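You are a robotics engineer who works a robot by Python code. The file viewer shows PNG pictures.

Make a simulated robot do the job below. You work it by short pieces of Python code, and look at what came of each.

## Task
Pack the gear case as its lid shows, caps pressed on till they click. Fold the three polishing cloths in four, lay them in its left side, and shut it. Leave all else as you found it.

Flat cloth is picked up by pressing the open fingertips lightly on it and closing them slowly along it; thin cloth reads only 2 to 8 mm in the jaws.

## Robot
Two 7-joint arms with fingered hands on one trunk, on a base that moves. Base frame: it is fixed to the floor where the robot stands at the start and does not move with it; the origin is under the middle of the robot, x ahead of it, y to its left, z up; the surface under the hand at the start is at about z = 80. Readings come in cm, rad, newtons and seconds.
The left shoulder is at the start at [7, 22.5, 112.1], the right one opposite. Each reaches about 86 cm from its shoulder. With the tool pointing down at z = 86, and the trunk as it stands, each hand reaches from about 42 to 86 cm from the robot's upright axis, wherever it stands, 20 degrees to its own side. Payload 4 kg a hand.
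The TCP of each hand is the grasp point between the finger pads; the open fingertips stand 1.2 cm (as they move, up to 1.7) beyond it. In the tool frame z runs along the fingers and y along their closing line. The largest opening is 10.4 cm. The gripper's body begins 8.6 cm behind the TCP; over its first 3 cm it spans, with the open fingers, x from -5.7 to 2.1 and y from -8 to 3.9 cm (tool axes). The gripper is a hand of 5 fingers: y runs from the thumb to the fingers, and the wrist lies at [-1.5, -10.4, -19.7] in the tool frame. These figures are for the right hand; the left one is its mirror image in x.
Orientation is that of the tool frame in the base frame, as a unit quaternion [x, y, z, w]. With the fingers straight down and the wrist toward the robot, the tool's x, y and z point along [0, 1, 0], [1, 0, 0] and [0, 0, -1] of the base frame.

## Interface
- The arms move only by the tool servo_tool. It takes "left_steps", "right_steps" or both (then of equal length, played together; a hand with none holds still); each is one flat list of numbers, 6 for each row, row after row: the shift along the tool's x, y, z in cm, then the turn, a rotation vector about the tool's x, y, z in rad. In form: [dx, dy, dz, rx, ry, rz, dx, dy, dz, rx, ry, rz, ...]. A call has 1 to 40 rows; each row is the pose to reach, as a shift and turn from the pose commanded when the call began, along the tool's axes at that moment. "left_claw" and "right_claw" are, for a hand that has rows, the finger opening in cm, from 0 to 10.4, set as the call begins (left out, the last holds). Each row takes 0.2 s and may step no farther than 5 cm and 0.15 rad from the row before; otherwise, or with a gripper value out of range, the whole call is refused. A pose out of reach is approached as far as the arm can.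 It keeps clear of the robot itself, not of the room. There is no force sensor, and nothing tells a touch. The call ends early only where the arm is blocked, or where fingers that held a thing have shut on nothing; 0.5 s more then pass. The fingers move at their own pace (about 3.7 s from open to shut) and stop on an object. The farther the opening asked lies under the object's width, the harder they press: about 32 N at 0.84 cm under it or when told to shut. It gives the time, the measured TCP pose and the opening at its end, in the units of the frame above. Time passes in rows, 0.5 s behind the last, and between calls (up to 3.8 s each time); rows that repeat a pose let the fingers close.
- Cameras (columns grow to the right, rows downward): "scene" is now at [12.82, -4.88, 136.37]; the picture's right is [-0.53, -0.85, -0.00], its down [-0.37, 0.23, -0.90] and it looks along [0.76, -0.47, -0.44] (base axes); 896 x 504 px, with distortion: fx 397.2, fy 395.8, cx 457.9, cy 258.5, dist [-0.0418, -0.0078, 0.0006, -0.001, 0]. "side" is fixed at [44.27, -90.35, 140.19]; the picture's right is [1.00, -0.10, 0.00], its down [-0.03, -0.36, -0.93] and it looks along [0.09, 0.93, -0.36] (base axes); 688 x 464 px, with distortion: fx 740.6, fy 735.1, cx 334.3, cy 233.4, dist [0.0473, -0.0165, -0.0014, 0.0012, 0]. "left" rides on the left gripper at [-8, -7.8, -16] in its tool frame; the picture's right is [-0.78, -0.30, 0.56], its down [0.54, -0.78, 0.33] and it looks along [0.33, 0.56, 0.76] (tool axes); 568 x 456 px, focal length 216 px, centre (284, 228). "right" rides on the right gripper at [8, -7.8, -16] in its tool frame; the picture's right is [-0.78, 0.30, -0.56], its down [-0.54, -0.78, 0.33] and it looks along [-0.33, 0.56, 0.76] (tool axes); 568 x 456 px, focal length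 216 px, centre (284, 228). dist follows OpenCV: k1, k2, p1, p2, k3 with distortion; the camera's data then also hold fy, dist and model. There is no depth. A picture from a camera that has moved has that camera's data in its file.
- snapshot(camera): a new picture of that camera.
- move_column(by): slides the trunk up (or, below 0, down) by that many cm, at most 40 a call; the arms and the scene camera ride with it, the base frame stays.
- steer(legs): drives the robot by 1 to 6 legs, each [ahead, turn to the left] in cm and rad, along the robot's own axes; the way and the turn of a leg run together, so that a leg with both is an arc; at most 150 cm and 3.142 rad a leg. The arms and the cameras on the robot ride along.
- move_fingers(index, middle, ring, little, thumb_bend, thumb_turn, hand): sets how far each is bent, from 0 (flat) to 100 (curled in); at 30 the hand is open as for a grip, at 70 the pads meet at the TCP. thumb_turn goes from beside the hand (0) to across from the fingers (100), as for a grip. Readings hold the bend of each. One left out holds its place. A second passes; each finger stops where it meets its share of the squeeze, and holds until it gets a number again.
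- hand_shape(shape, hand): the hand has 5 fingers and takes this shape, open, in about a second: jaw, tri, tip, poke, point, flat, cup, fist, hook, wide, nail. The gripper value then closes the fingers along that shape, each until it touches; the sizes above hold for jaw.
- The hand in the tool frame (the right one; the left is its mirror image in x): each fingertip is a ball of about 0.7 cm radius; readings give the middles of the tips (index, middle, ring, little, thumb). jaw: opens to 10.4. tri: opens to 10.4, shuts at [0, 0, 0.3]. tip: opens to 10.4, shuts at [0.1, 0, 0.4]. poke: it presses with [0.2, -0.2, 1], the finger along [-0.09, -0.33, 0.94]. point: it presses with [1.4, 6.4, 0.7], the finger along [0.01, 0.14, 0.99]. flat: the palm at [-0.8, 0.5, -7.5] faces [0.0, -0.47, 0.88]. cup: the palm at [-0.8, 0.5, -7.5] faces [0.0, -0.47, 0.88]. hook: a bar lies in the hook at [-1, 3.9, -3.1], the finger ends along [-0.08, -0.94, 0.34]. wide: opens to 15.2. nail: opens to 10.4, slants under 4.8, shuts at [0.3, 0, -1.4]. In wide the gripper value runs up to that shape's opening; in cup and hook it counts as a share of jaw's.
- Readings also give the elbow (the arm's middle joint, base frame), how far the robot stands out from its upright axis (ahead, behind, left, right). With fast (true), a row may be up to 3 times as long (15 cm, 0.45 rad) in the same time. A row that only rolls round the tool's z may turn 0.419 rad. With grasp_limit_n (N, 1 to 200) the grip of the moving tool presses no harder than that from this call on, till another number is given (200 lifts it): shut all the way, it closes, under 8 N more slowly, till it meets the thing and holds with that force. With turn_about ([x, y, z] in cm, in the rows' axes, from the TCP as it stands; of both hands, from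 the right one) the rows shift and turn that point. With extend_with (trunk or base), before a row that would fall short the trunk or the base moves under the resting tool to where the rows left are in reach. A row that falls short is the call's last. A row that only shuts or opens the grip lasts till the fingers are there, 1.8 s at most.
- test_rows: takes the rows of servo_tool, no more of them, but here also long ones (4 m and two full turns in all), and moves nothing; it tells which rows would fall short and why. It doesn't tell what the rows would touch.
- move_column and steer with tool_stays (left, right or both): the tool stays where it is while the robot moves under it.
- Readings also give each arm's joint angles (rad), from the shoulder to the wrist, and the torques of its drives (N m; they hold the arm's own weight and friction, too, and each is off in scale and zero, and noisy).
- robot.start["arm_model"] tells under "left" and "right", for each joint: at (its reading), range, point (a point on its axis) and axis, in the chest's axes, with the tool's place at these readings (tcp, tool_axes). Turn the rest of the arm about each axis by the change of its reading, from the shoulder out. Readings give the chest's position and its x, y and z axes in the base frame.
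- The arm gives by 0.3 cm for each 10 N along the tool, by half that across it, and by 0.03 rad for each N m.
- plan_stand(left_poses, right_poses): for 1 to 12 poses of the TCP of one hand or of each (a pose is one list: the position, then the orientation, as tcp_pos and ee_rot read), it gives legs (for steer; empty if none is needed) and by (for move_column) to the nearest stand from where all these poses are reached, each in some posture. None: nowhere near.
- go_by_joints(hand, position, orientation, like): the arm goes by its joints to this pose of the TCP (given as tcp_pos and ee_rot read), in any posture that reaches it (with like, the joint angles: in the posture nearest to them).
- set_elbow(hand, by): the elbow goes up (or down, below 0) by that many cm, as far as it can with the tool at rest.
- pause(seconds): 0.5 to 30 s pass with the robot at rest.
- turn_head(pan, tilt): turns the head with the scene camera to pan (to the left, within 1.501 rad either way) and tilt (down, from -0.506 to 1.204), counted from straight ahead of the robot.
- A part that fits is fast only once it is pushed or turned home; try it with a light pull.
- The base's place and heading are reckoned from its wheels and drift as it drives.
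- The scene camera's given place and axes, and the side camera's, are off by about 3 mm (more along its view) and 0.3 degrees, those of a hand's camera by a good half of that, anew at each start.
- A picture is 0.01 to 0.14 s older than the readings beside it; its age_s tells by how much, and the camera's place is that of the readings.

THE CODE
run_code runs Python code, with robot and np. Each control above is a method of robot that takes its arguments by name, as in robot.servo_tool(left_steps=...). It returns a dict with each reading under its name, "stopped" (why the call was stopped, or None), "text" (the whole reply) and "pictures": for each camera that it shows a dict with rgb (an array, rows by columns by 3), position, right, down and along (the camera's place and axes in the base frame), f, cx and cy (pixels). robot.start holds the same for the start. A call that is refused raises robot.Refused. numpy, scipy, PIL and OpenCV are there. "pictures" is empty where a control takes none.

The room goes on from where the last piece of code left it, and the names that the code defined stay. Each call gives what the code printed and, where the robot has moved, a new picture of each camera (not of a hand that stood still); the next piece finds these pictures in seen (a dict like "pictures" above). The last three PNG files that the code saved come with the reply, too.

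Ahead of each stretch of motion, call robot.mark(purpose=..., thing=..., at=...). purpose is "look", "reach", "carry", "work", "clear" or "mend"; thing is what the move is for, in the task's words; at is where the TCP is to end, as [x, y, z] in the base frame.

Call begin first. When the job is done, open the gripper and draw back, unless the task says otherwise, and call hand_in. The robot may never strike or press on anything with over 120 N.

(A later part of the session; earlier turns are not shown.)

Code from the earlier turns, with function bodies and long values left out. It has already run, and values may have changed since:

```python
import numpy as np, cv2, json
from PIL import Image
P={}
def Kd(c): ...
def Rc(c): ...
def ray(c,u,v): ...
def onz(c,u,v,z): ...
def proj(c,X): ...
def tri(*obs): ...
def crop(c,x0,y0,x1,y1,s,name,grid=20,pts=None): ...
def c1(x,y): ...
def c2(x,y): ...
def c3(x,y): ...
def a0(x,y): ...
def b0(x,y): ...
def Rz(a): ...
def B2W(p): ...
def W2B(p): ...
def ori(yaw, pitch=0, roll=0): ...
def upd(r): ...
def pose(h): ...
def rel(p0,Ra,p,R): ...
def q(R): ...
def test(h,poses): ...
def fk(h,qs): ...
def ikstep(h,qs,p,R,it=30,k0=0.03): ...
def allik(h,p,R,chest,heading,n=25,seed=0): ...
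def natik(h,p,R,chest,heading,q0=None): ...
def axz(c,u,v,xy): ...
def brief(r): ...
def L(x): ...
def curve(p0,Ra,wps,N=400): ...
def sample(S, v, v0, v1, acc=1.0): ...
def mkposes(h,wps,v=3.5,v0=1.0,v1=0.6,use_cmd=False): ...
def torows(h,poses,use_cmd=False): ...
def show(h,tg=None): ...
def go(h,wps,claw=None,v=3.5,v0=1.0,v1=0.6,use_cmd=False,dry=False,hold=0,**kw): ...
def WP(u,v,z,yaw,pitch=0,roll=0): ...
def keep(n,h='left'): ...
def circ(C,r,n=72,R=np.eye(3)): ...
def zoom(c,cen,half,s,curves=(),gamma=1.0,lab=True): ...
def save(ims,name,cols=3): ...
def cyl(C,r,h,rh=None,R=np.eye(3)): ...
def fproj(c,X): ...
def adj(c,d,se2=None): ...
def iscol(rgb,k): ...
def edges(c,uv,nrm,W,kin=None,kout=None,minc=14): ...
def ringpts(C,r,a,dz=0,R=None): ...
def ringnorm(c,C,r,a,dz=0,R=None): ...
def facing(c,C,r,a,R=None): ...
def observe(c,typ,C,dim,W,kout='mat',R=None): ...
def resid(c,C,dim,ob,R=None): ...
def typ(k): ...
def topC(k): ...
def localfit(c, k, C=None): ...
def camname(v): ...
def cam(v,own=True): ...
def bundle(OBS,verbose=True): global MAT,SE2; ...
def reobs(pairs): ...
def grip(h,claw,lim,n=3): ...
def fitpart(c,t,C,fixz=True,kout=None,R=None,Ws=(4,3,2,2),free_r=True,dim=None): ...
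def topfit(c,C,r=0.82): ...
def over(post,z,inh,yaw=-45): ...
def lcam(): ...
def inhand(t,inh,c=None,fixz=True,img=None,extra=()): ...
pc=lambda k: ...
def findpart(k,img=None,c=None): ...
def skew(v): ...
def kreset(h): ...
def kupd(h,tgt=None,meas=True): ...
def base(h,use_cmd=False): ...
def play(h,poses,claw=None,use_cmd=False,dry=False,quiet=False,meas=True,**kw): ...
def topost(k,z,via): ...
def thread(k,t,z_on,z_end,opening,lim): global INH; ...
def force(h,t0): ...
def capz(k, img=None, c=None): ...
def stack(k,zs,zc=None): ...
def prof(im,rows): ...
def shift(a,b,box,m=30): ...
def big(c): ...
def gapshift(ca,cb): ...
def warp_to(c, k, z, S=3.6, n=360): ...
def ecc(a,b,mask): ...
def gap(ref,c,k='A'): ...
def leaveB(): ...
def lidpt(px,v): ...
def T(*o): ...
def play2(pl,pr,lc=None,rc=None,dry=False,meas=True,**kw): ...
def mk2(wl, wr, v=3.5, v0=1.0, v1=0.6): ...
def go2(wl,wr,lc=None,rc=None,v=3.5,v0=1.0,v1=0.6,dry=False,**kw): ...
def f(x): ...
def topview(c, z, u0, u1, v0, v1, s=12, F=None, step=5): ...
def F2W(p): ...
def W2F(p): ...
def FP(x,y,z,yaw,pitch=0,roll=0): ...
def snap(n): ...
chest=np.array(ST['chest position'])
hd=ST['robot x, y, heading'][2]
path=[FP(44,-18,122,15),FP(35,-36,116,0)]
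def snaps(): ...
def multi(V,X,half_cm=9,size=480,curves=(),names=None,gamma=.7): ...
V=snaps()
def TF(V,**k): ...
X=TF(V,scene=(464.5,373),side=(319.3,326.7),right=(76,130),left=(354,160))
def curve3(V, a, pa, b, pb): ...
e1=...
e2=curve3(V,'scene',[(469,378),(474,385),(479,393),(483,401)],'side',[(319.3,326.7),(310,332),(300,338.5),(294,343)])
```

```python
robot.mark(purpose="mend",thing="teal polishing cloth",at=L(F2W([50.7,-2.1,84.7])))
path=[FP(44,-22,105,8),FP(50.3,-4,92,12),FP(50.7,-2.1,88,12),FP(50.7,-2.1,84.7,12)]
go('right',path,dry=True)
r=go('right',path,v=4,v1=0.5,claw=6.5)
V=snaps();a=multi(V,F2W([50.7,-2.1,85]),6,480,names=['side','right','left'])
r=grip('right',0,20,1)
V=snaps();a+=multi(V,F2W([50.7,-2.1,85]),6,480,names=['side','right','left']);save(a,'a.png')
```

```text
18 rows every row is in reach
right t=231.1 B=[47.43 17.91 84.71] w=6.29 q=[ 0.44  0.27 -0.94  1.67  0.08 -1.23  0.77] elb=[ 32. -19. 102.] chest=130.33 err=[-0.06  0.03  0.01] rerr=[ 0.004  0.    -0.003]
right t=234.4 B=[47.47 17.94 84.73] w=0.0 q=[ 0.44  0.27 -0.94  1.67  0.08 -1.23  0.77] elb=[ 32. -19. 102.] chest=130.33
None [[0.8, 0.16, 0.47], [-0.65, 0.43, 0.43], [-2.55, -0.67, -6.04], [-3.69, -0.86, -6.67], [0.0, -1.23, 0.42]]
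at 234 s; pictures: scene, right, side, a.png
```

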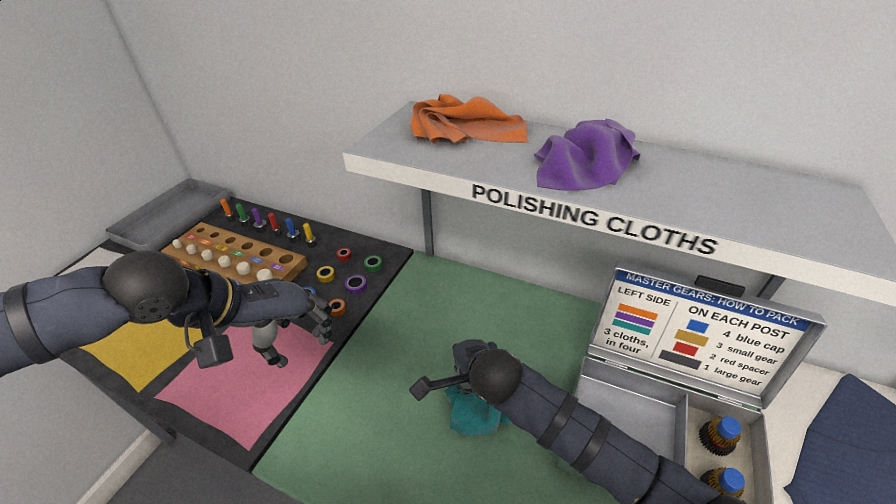

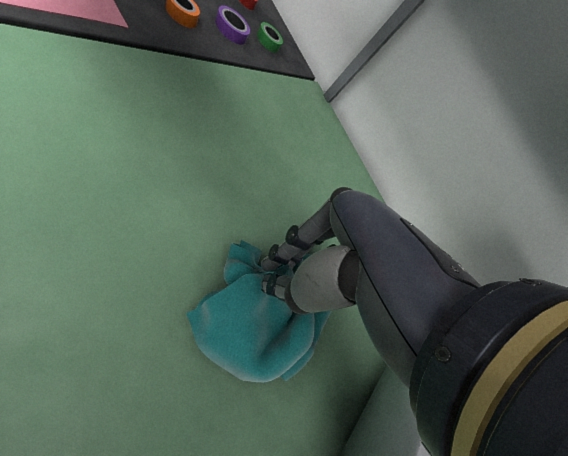

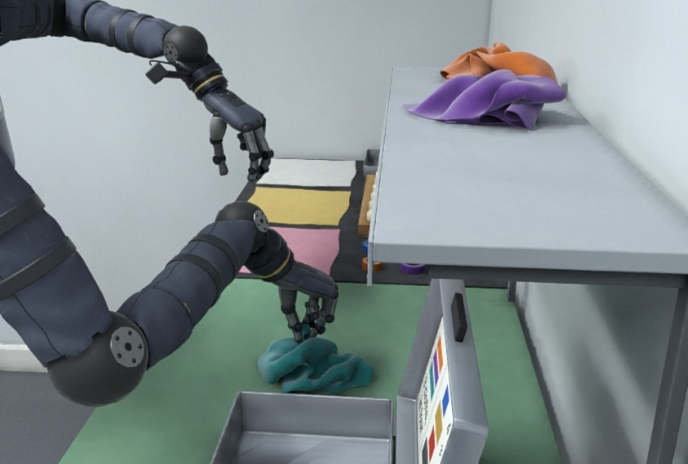

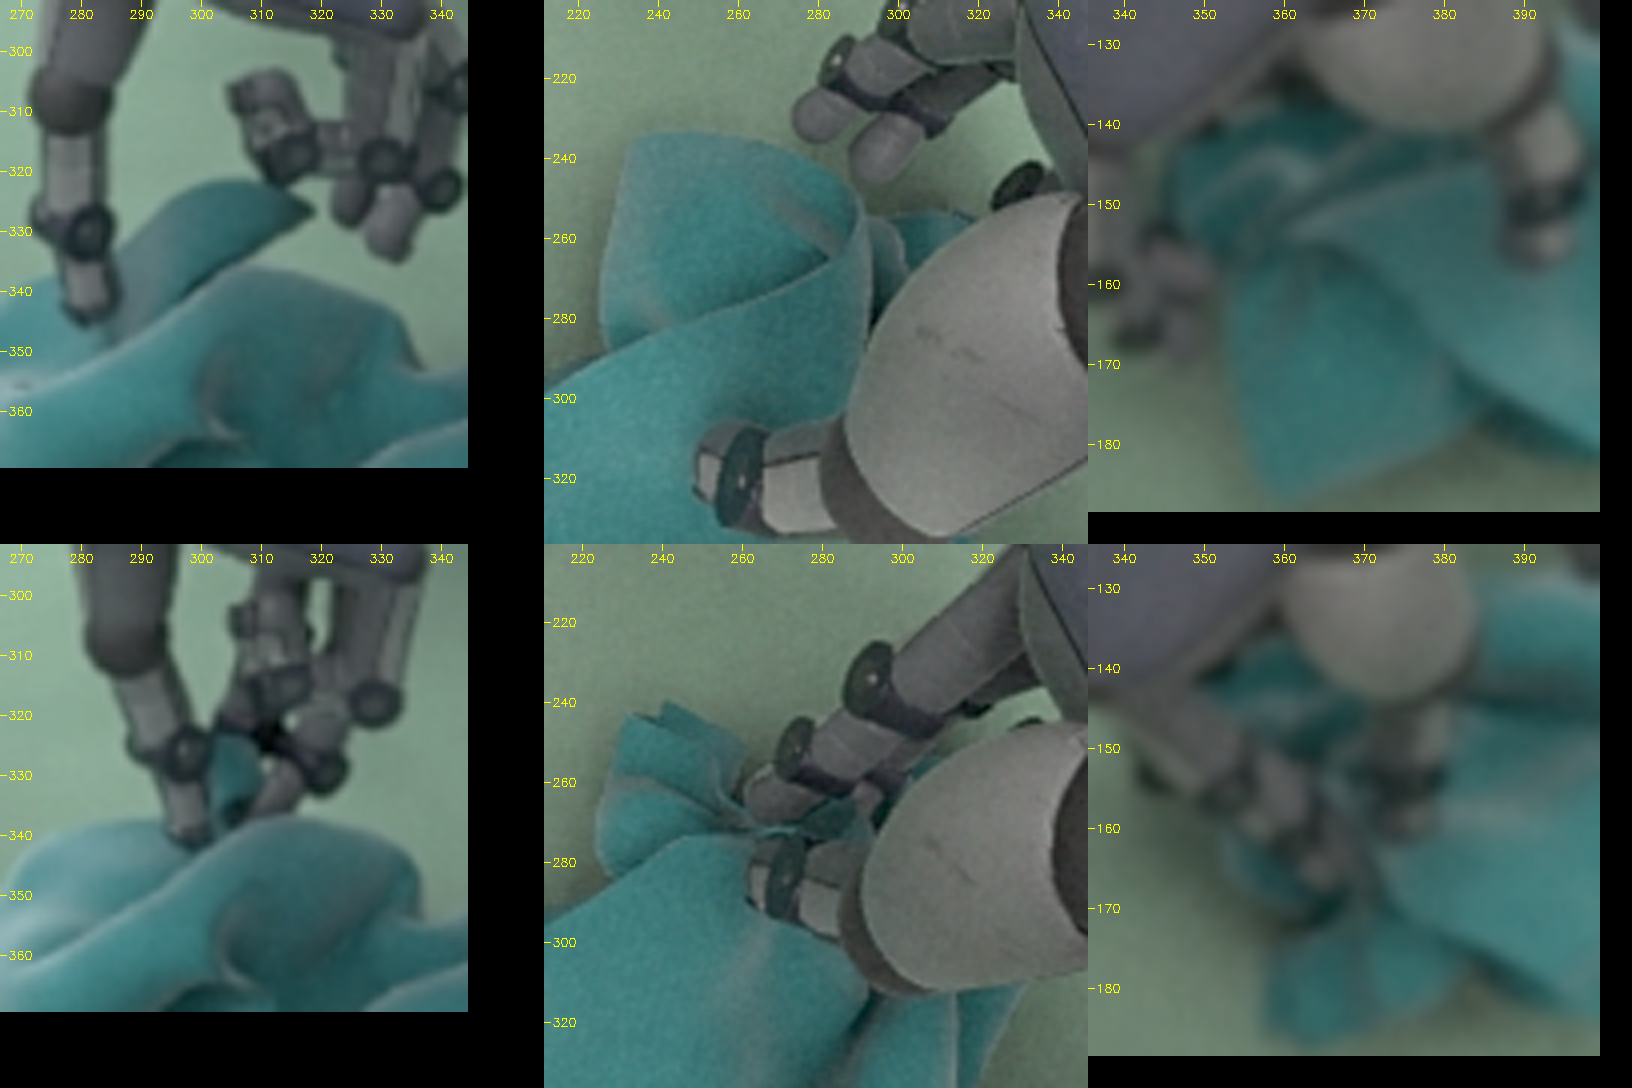

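```python
robot.mark(purpose="carry",thing="teal polishing cloth",at=L(F2W([48,-4,119])))
path=[FP(50,-2.5,95,14),FP(48,-4,119,25)]
go('right',path,dry=True)
r=go('right',path,v=3.2,v0=0.8,v1=0.5);print(r['right_fingertips'])
V=snaps();save(multi(V,F2W([48,-4,102]),20,700,names=['side','scene','left'])+multi(V,pose('right')[0],5,480,names=['side','scene','right']),'a.png')
```

```text
13 rows every row is in reach
right t=237.7 B=[ 45.81  15.04 118.97] w=0.0 q=[ 1.16  0.38 -0.82  2.09  0.88 -1.87  0.79] elb=[ 46. -17. 119.] chest=130.45 err=[ 0.06 -0.03 -0.03] rerr=[-0.001 -0.004 -0.004]
[[0.8, 0.16, 0.47], [-0.75, 0.35, 0.48], [-2.6, -0.45, -6.55], [-3.69, -0.53, -7.01], [0.0, -1.23, 0.42]]
at 238 s; pictures: scene, right, side
```

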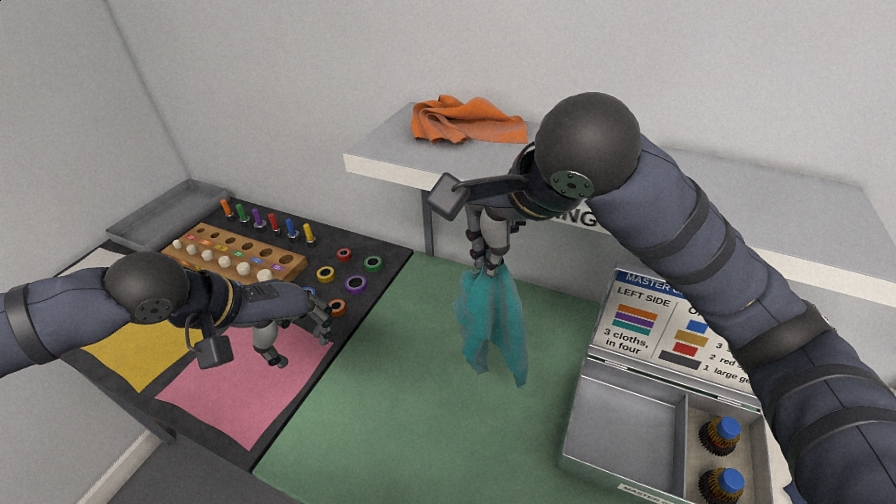

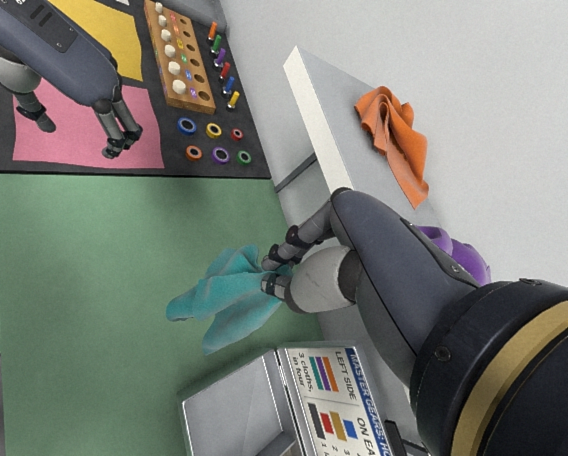

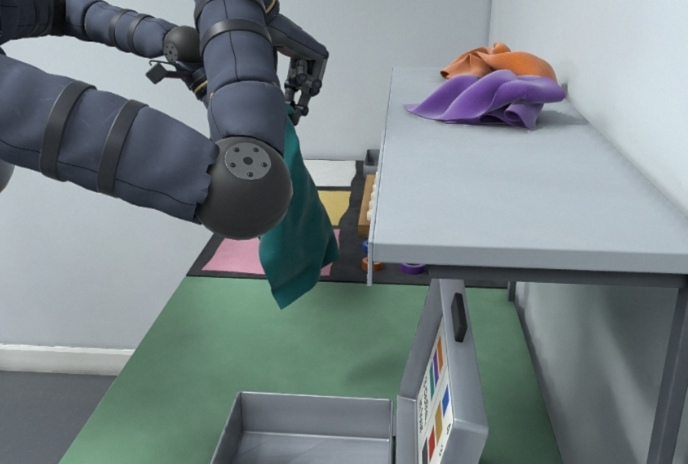

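```python
V=snaps();print(robot.snapshot(camera='side')['text'])
save(multi(V,F2W([48,-4,104]),17,560,names=['side','scene','left'])+multi(V,pose('right')[0],5,480,names=['side','scene','right']),'a.png')
Image.open('a.png').size
```

```text
taken
at 241 s; pictures: a.png
```

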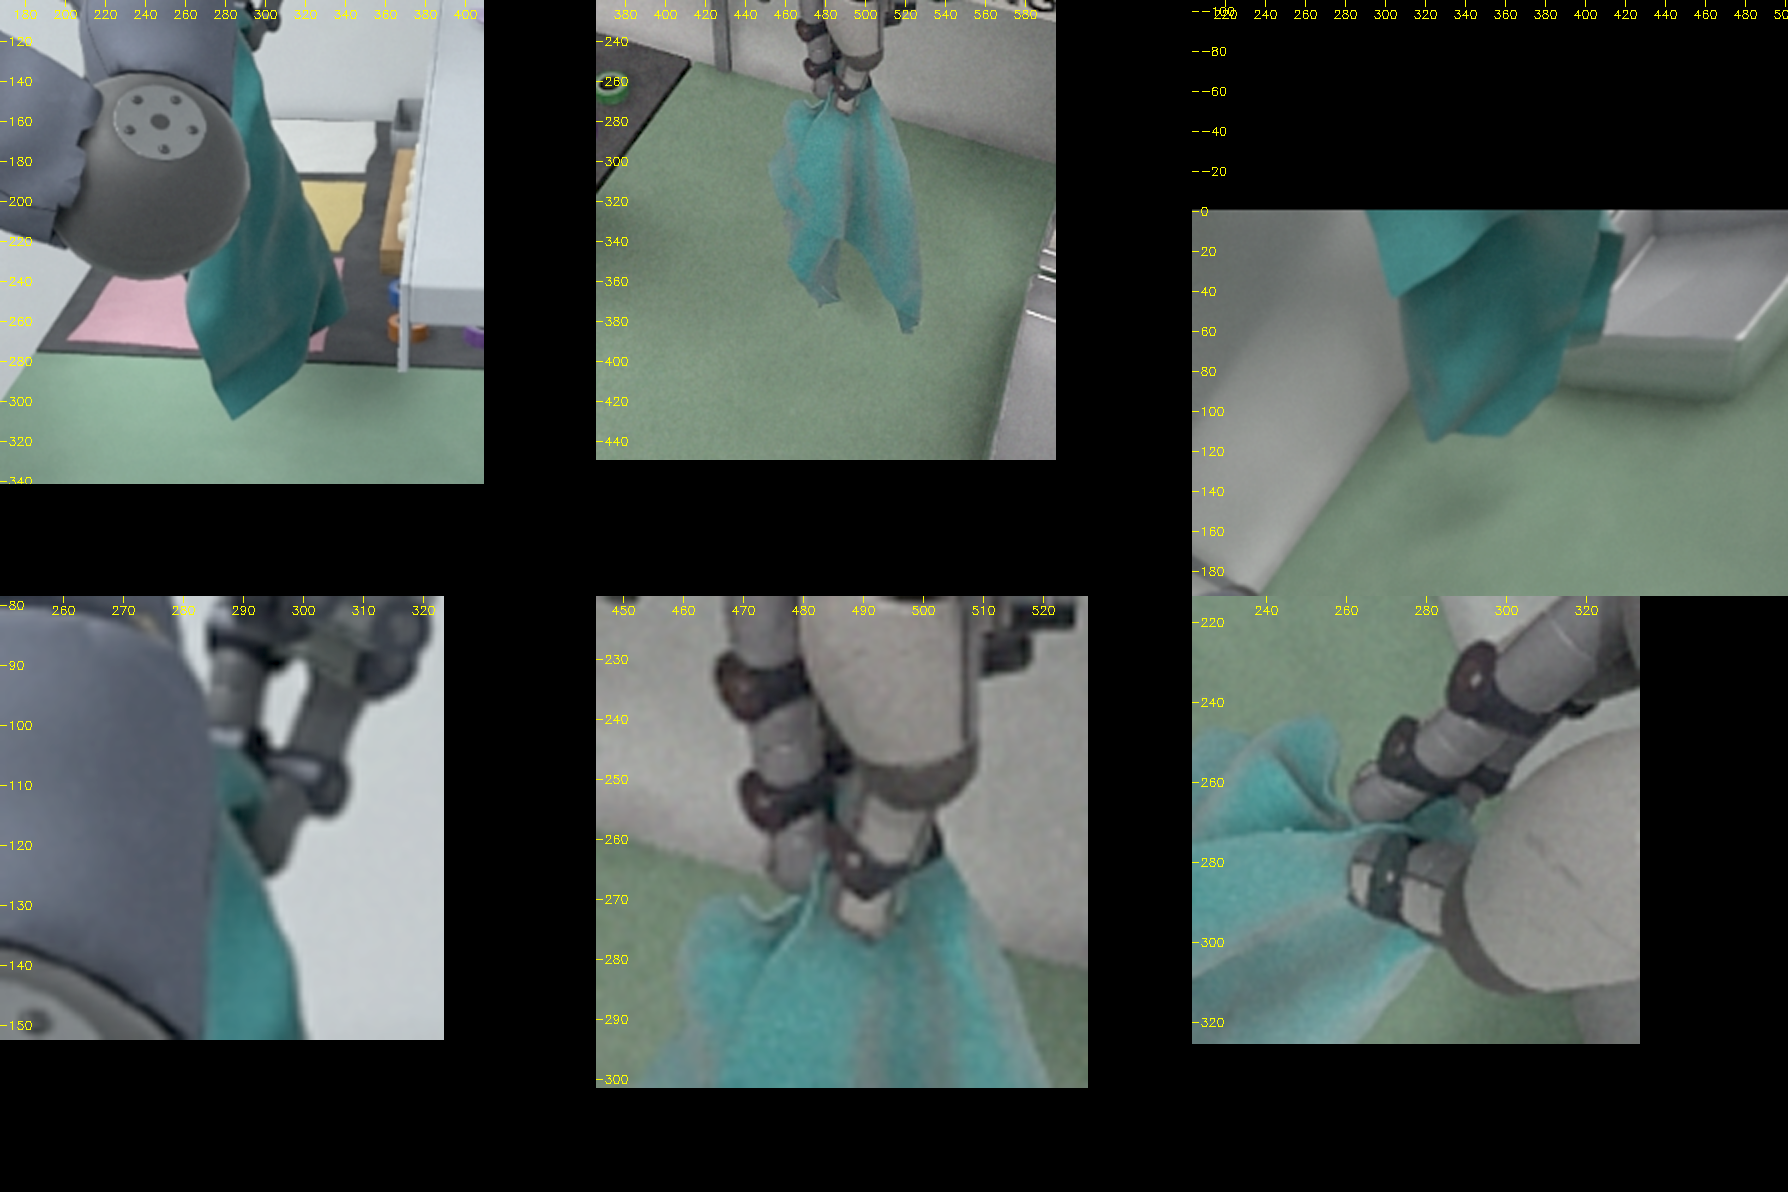

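```python
print(W2F(pose('right')[0]))
TF(V,scene=(478,373),side=(284,309));TF(V,scene=(521,385),side=(284,309));TF(V,left=(323,115),side=(284,309));TF(V,left=(360,111),side=(284,309))
TF(V,left=(323,115),scene=(478,373));TF(V,left=(323,115),side=(339,257));TF(V,left=(303,42),side=(339,257));TF(V,left=(407,67),scene=(521,385))
save([zoom(V['scene'],(492,325),70,5,gamma=.8),zoom(V['right'],(230,295),70,5,gamma=.9),zoom(V['left'],(355,60),70,5,gamma=.7),zoom(V['side'],(300,240),80,4,gamma=.55)],'a.png',2)
```

```text
[ 48.0432861   -4.05606471 118.97      ]
[47.99 -4.03 91.01] [1.23, 1.23]
[ 45.39 -10.64  93.88] [0.06, 0.06]
[51.14 -3.23 93.16] [5.1, 5.1]
[48.67 -5.16 92.1 ] [2.31, 2.31]
[51.58 -3.02 94.72] [3.86, 3.86]
[55.51 -2.51 96.56] [0.48, 0.48]
[ 55.32  -9.18 101.9 ] [2.59, 2.59]
[ 45.12 -10.55  94.29] [0.1, 0.1]
at 241 s; pictures: a.png
```

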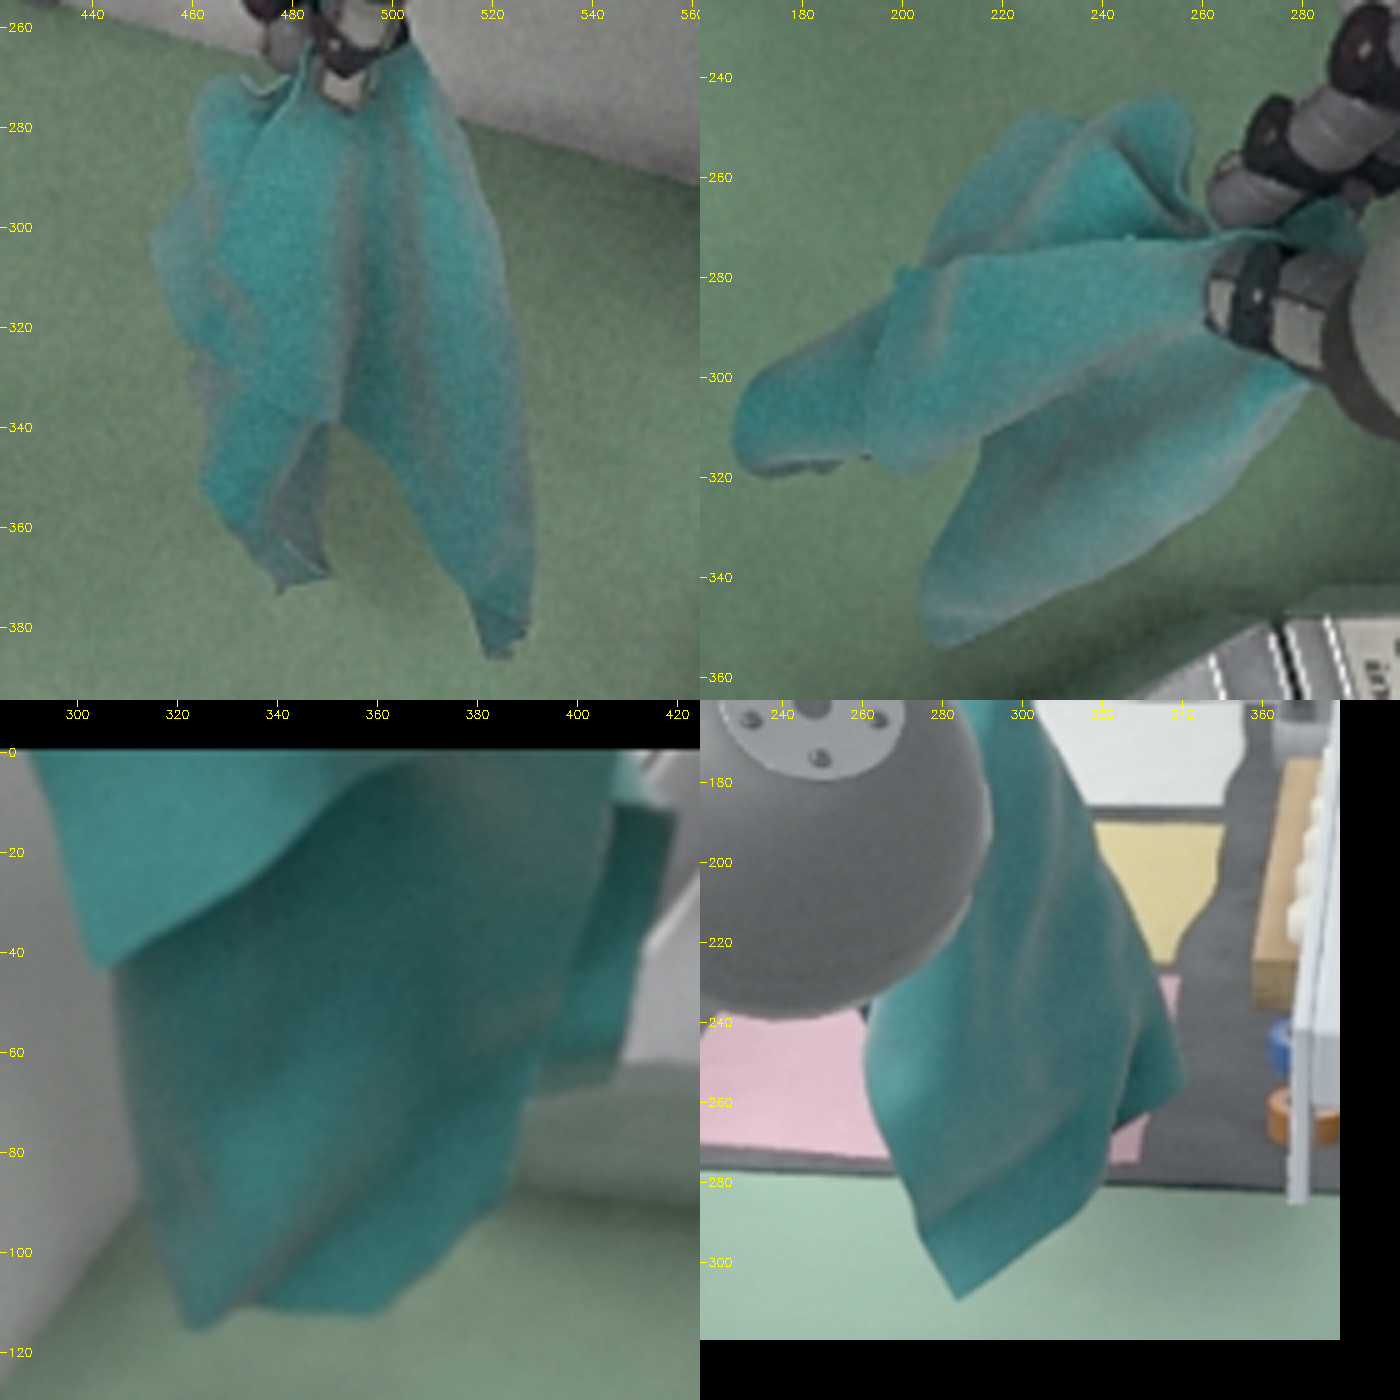

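```python
print('Cc');TF(V,left=(304,43),scene=(452,303));TF(V,left=(304,43),right=(228,247))
print('Cb');TF(V,left=(360,112),scene=(478,373));TF(V,left=(360,112),scene=(487,369));TF(V,left=(324,115),scene=(463,350));TF(V,left=(360,112),right=(170,318));TF(V,left=(386,89),scene=(478,373));TF(V,left=(386,89),scene=(487,369))
def epi(V,a,p,zs=np.arange(86,118,2.)): return np.array([onz(V[a],*p,z) for z in zs])
cv=[epi(V,'left',(304,43)),epi(V,'left',(324,115)),epi(V,'left',(360,112))]
save([zoom(V['scene'],(482,325),70,5,cv,gamma=.8),zoom(V['right'],(220,285),70,5,cv,gamma=.9),zoom(V['side'],(300,240),88,4,cv,gamma=.55)],'a.png',2)
V1={'scene':cam('s12'),'side':cam('side12'),'right':cam('r12')};p1=P['s12']['pose']['right'][0]
for k in [dict(scene=(503,372),side=(262,251)),dict(right=(186,338),side=(262,251)),dict(scene=(478,331),side=(306,305)),dict(right=(233,318),side=(306,305))]:
    X=TF(V1,**k);print('  dist',np.linalg.norm(X-p1).round(1))
```

```text
Cc
[ 50.41   0.29 108.51] [0.02, 0.02]
[5.0640e+01 1.0000e-01 1.0844e+02] [0.07, 0.07]
Cb
[49.12 -3.88 93.63] [1.09, 1.09]
[50.4  -5.55 92.11] [0.76, 0.76]
[52.25 -1.16 96.84] [1.71, 1.71]
[45.11 -1.86 97.49] [3.26, 3.26]
[45.57 -3.61 97.49] [0.0, 0.0]
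[46.47 -5.08 96.42] [0.37, 0.37]
[ 43.41  -6.97 101.25] [0.04, 0.04]
  dist 23.6
[ 43.16  -7.12 101.28] [0.18, 0.18]
  dist 23.6
[52.81 -4.4  92.82] [3.37, 3.37]
  dist 31.6
[50.72 -9.94 94.25] [2.17, 2.17]
  dist 30.7
at 241 s; pictures: a.png
```

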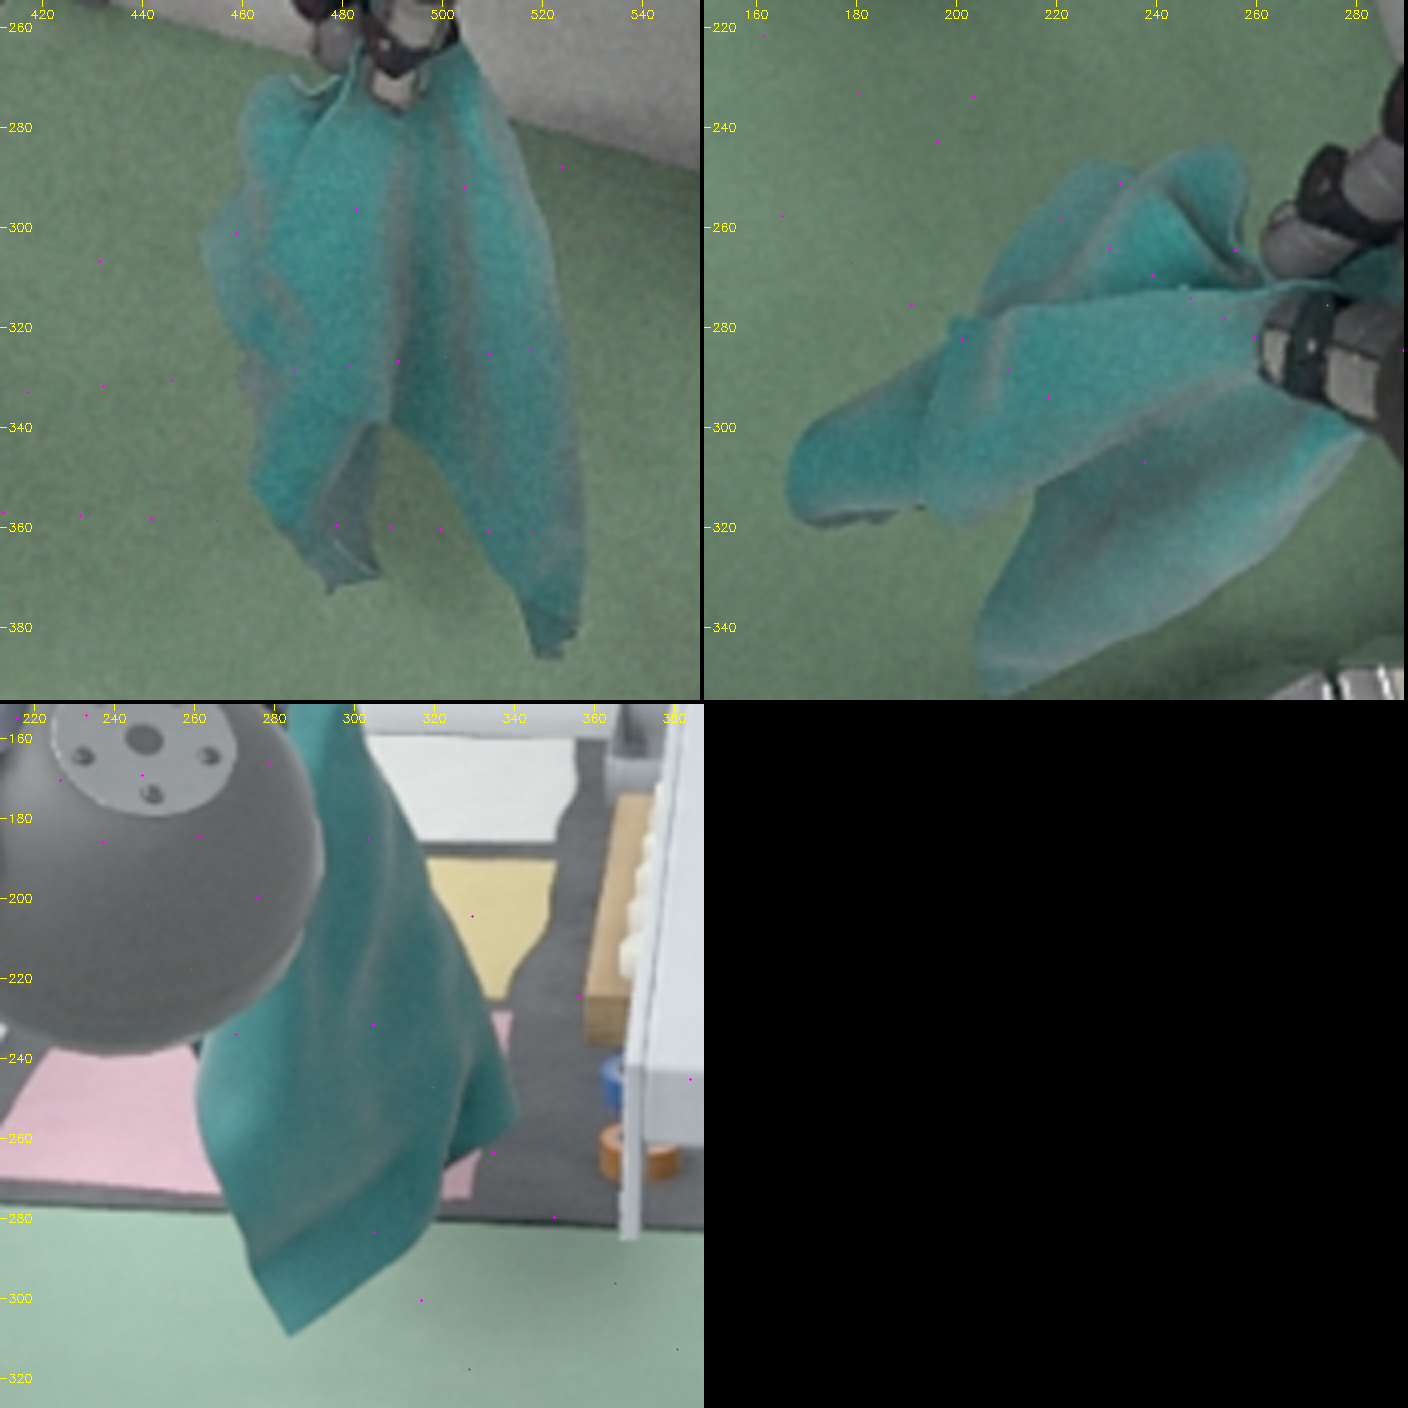

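```python
robot.mark(purpose="work",thing="teal polishing cloth",at=L(F2W([67,3,83])))
path=[FP(42,3,109,25),FP(44,3.5,103,24),FP(52,4,93,22),FP(61,4.5,86,20),FP(67,4.5,83.2,20)]
go('right',path,dry=True)
r=go('right',path,v=2.6,v0=0.8,v1=0.8)
V=snaps();save([topview(V['scene'],80.4,34,72,-16,22,18,F2W),topview(V['left'],80.4,34,72,-16,22,18,F2W)]+multi(V,F2W([52,4,82]),18,640,names=['side','right']),'a.png',2)
```

```text
18 rows every row is in reach
right t=245.6 B=[59.89 30.29 83.2 ] w=0.0 q=[ 1.02 -0.06 -1.41  0.65  0.7  -0.68  0.61] elb=[ 40.  -4. 114.] chest=130.4 err=[-0.02 -0.03  0.  ] rerr=[ 0.001  0.002 -0.001]
at 246 s; pictures: scene, right, side, a.png
```

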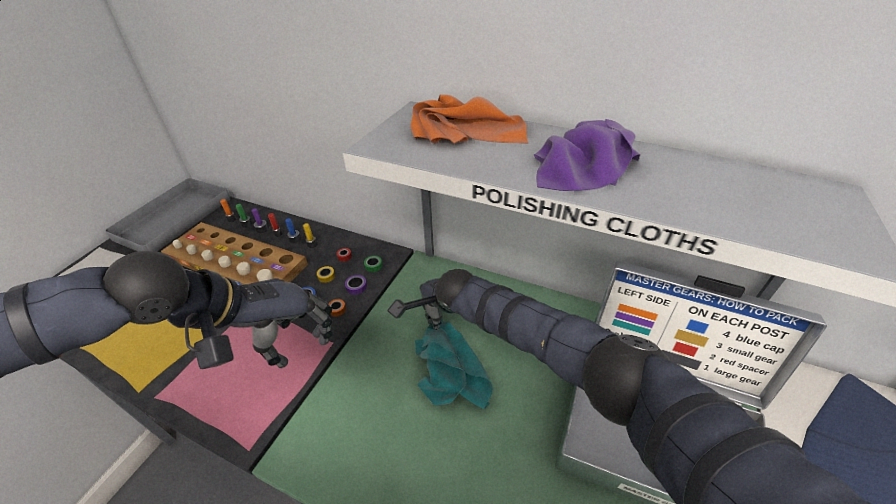

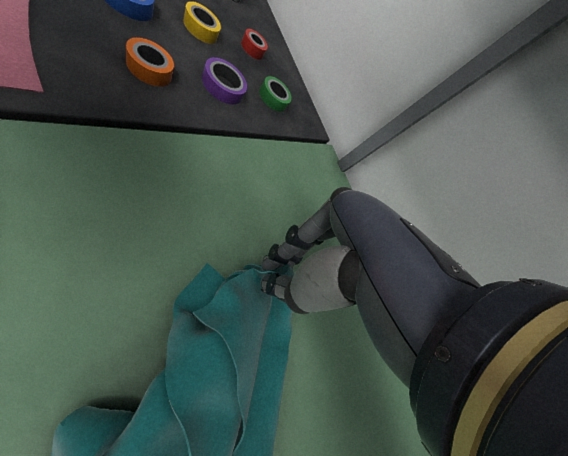

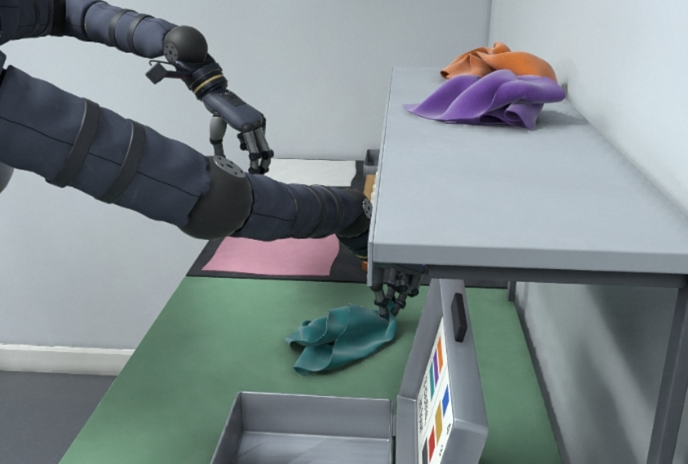

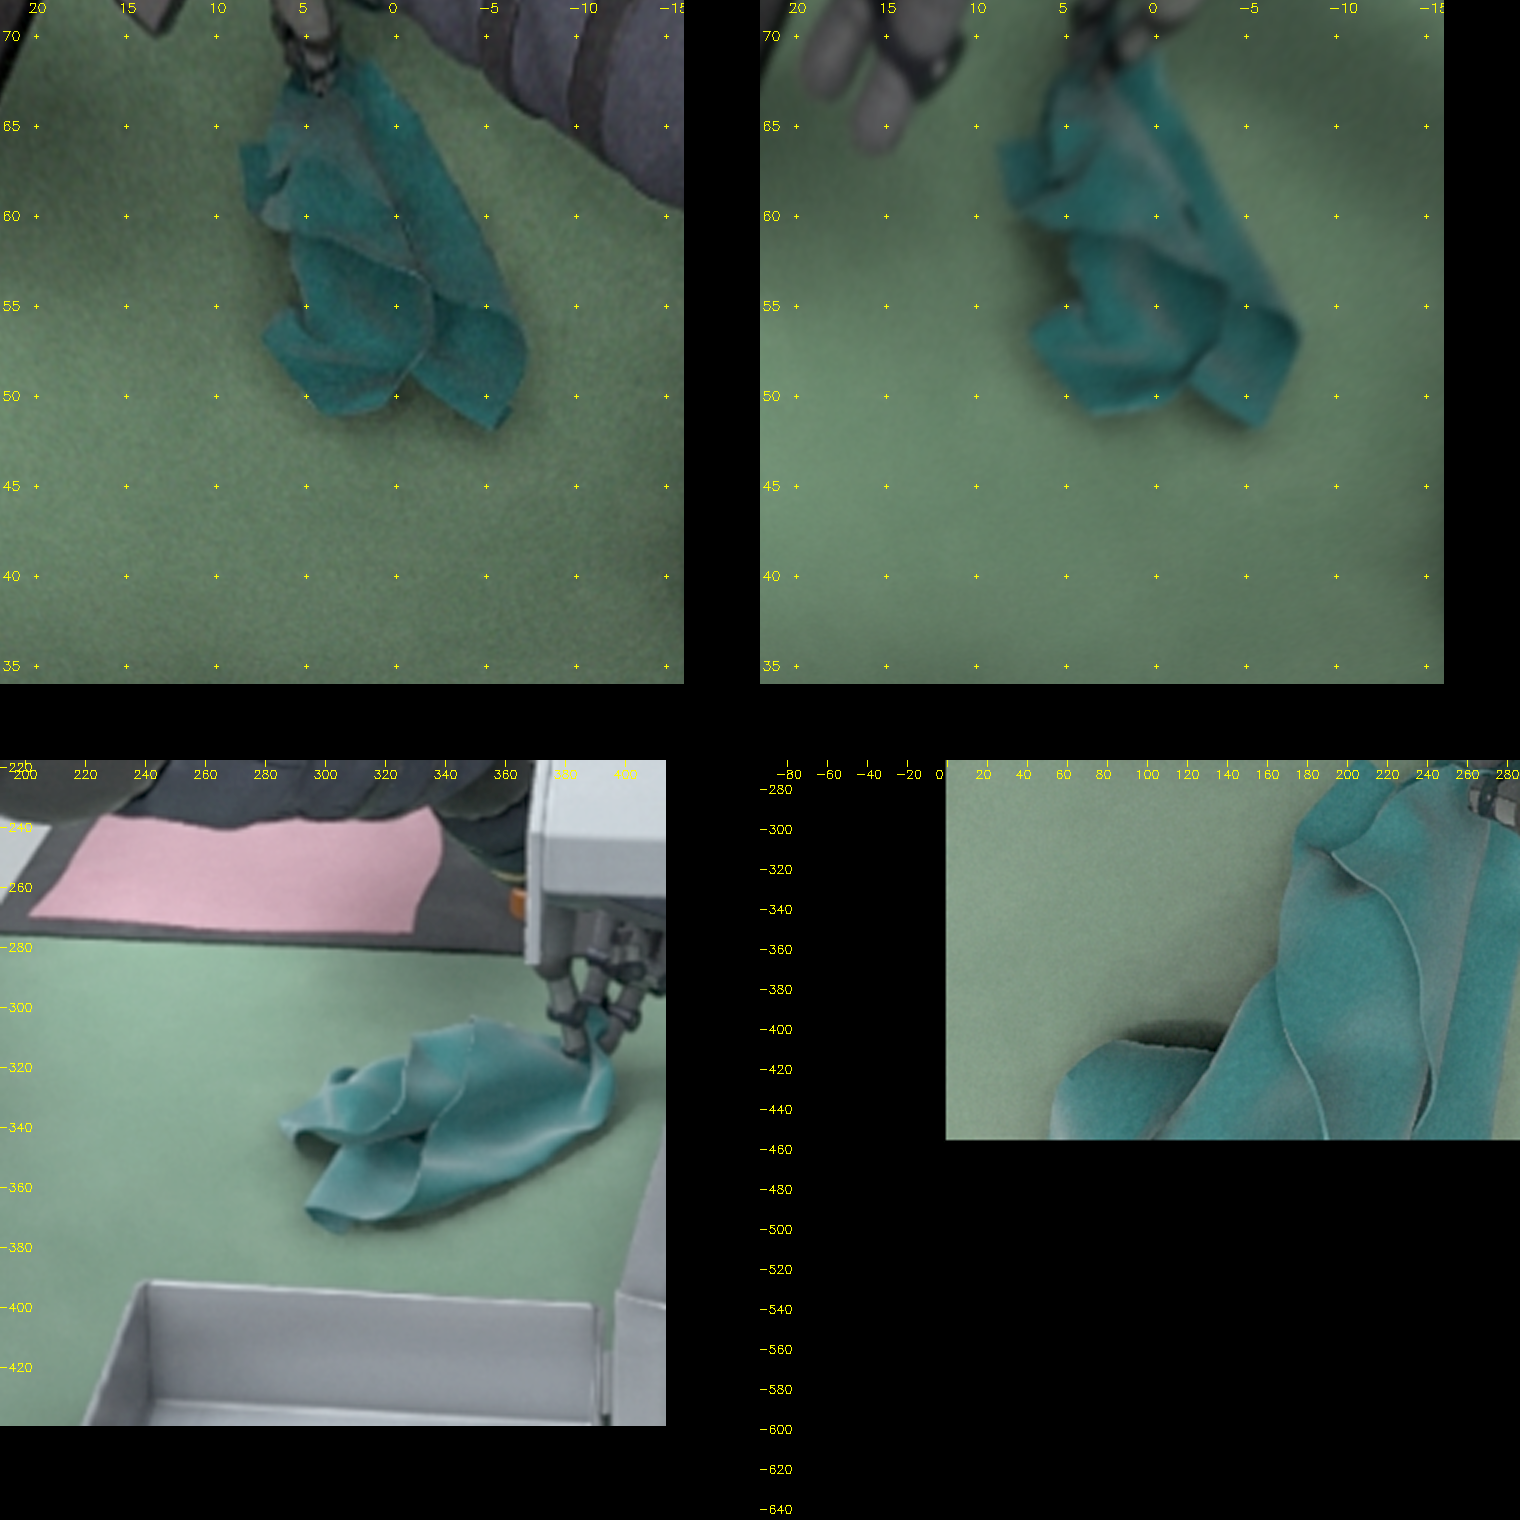

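```python
robot.mark(purpose="work",thing="teal polishing cloth",at=L(F2W([51,-4,122])))
pr=mkposes('right',[FP(61,3,90,14),FP(53,-1,106,-8),FP(51,-4,122,-35)],v=3.2,v0=0.8,v1=0.4)
pl=mkposes('left',[FP(43,16,101,0,0,-65)],v=2.4)
play2(pl,pr,dry=True)
r=play2(pl,pr,lc=6.5)
```

```text
19 rows ['every row is in reach']
left t=249.8 B=[ 33.27  31.52 101.08] w=6.39 q=[ 0.19  1.28 -0.82  2.08  2.66 -0.1  -0.41] elb=[-11.  54. 120.] chest=130.42 err=[-0.06 -0.01  0.08] rerr=[-0.004 -0.001 -0.002]
right t=249.8 B=[ 48.49  16.29 122.03] w=0.0 q=[ 1.78  0.27 -1.44  1.78  1.21 -2.01  1.96] elb=[ 47. -12. 137.] chest=130.42 err=[-0.02  0.05  0.03] rerr=[ 0.001 -0.001  0.001]
at 250 s; pictures: scene, right, left, side
```

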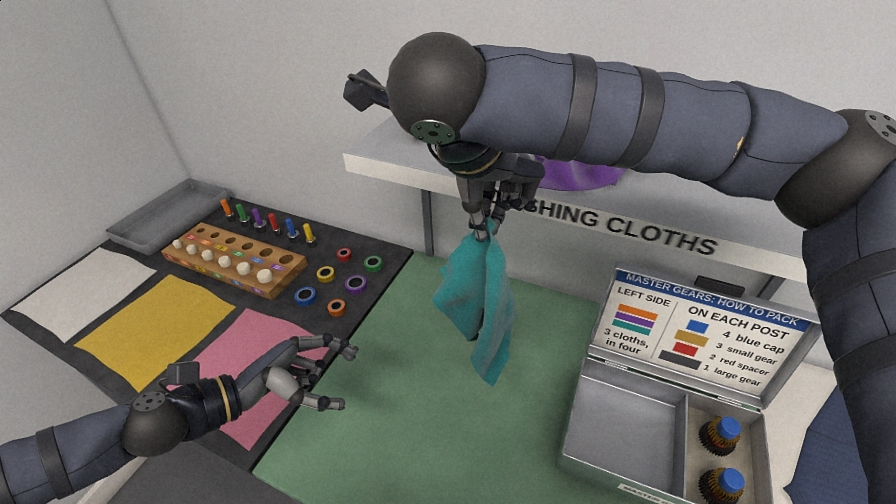

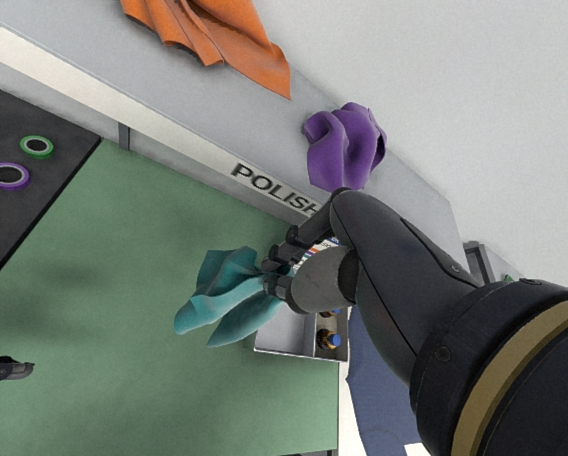

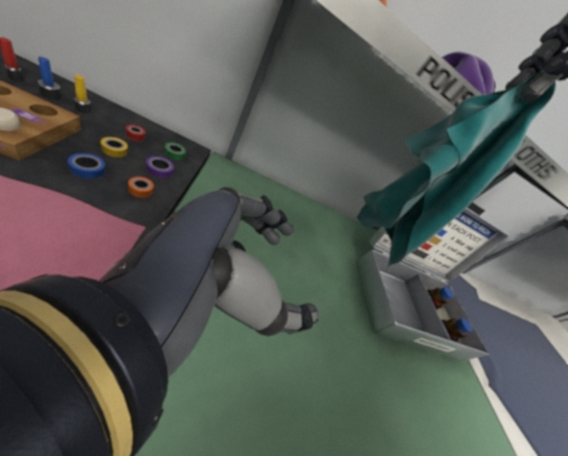

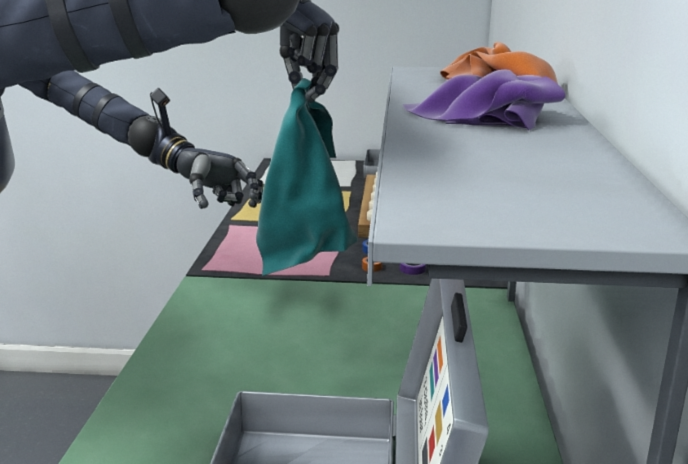

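```python
V=snaps();save(multi(V,F2W([48,-5,103]),12,600),'a.png',2)
```

```text
at 254 s; pictures: a.png
```

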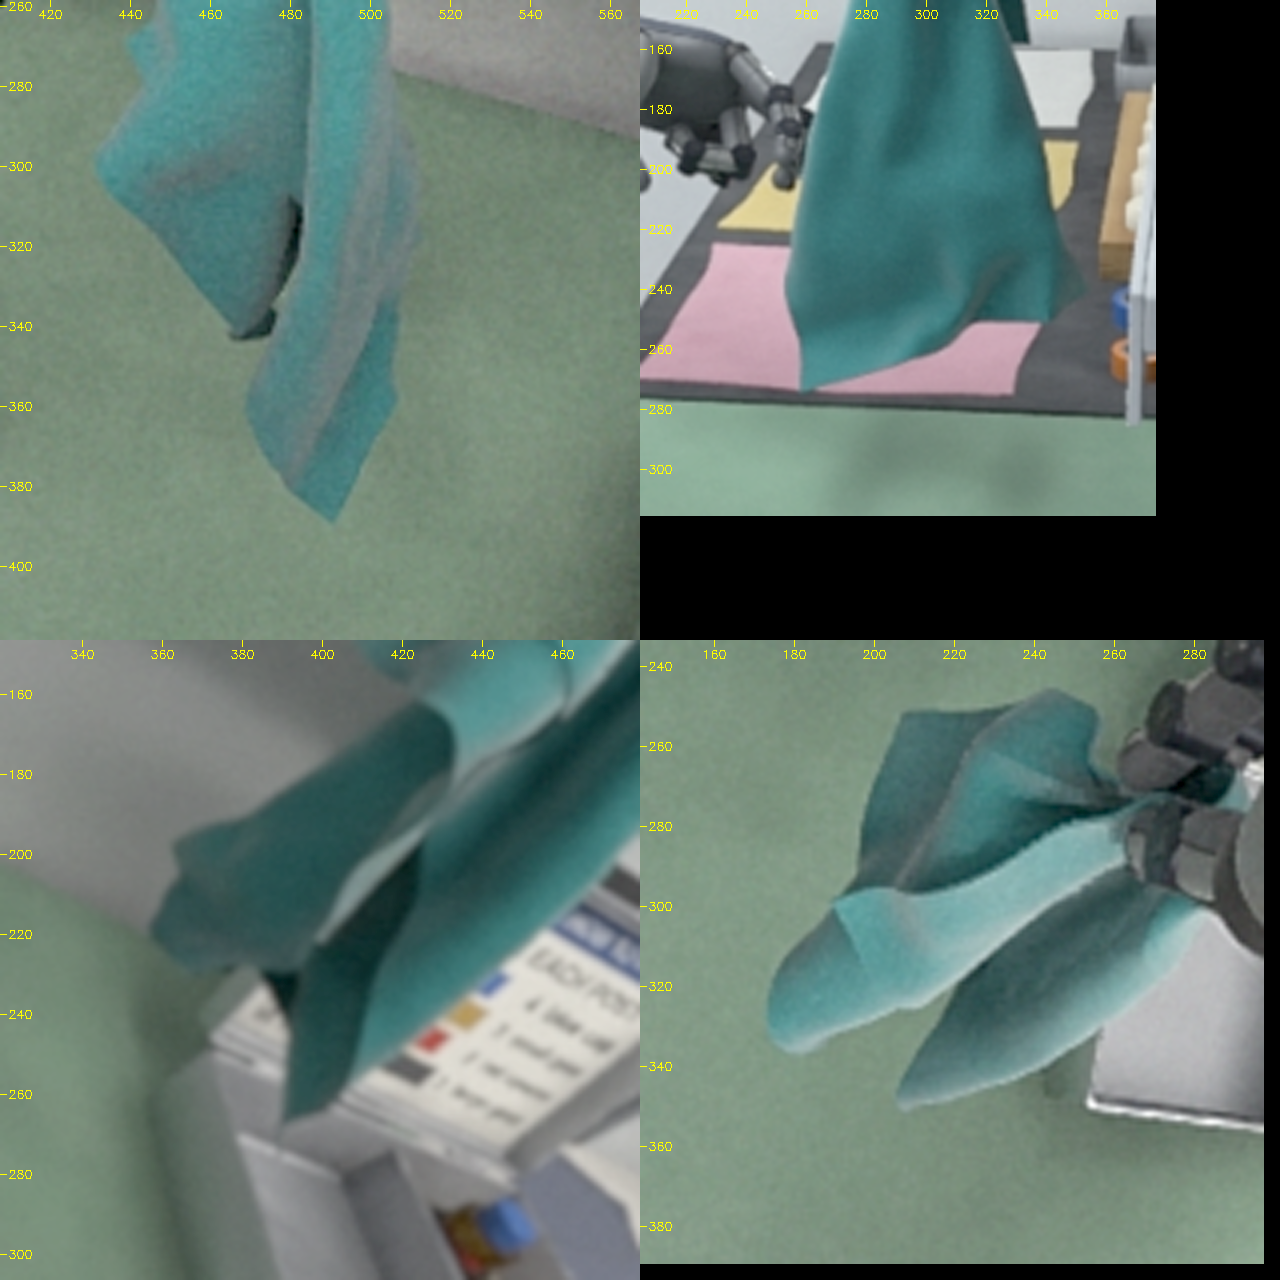

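```python
Ca=TF(V,scene=(491,389),side=(259,273.7),left=(390,267.5))
print('bottom edge');e1=curve3(V,'scene',[(495,381),(500,371),(507,358),(507,340)],'side',[(259,273.7),(285,268),(305,262),(319,251),(340,250.5)])
print('up edge');e2=curve3(V,'scene',[(485,384),(479,378.5),(474,371),(469,360)],'side',[(259,273.7),(257.5,258),(253,240),(255,225)])
print('left views');curve3(V,'left',[(391,255),(393,243),(397,224)],'side',[(259,273.7),(257.5,258),(253,240),(255,225),(258,205)]);curve3(V,'left',[(396,265),(403,261),(408,254)],'side',[(259,273.7),(257.5,258),(253,240),(255,225),(258,205)])
save(multi(V,Ca,7,560,[e1,e2]),'a.png',2)
```

```text
[43.43 -5.51 97.42] [0.49, 0.35, 0.84]
bottom edge
(495, 381) [44.1 -6.1 97.6] 0.02
(500, 371) [45.5 -6.9 98.2] 0.02
(507, 358) [47.2 -8.1 99. ] 0.01
(507, 340) [ 49.9  -8.3 100. ] 0.0
up edge
(485, 384) [43.3 -4.5 98.2] 0.0
(479, 378.5) [ 43.2  -3.6 100. ] 0.0
(474, 371) [ 43.2  -2.8 102. ] 0.0
(469, 360) [ 43.8  -2.1 103.4] 0.28
left views
(391, 255) [ 43.9  -0.  101.8] 0.01
(393, 243) [ 44.5   1.3 103.6] 0.01
(397, 224) [ 45.4   1.9 105.2] 0.6
(396, 265) [ 43.2  -2.7 100.3] 0.0
(403, 261) [ 43.1  -2.6 101.5] 0.01
(408, 254) [ 43.4  -2.2 102.8] 0.0
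at 254 s; pictures: a.png
```

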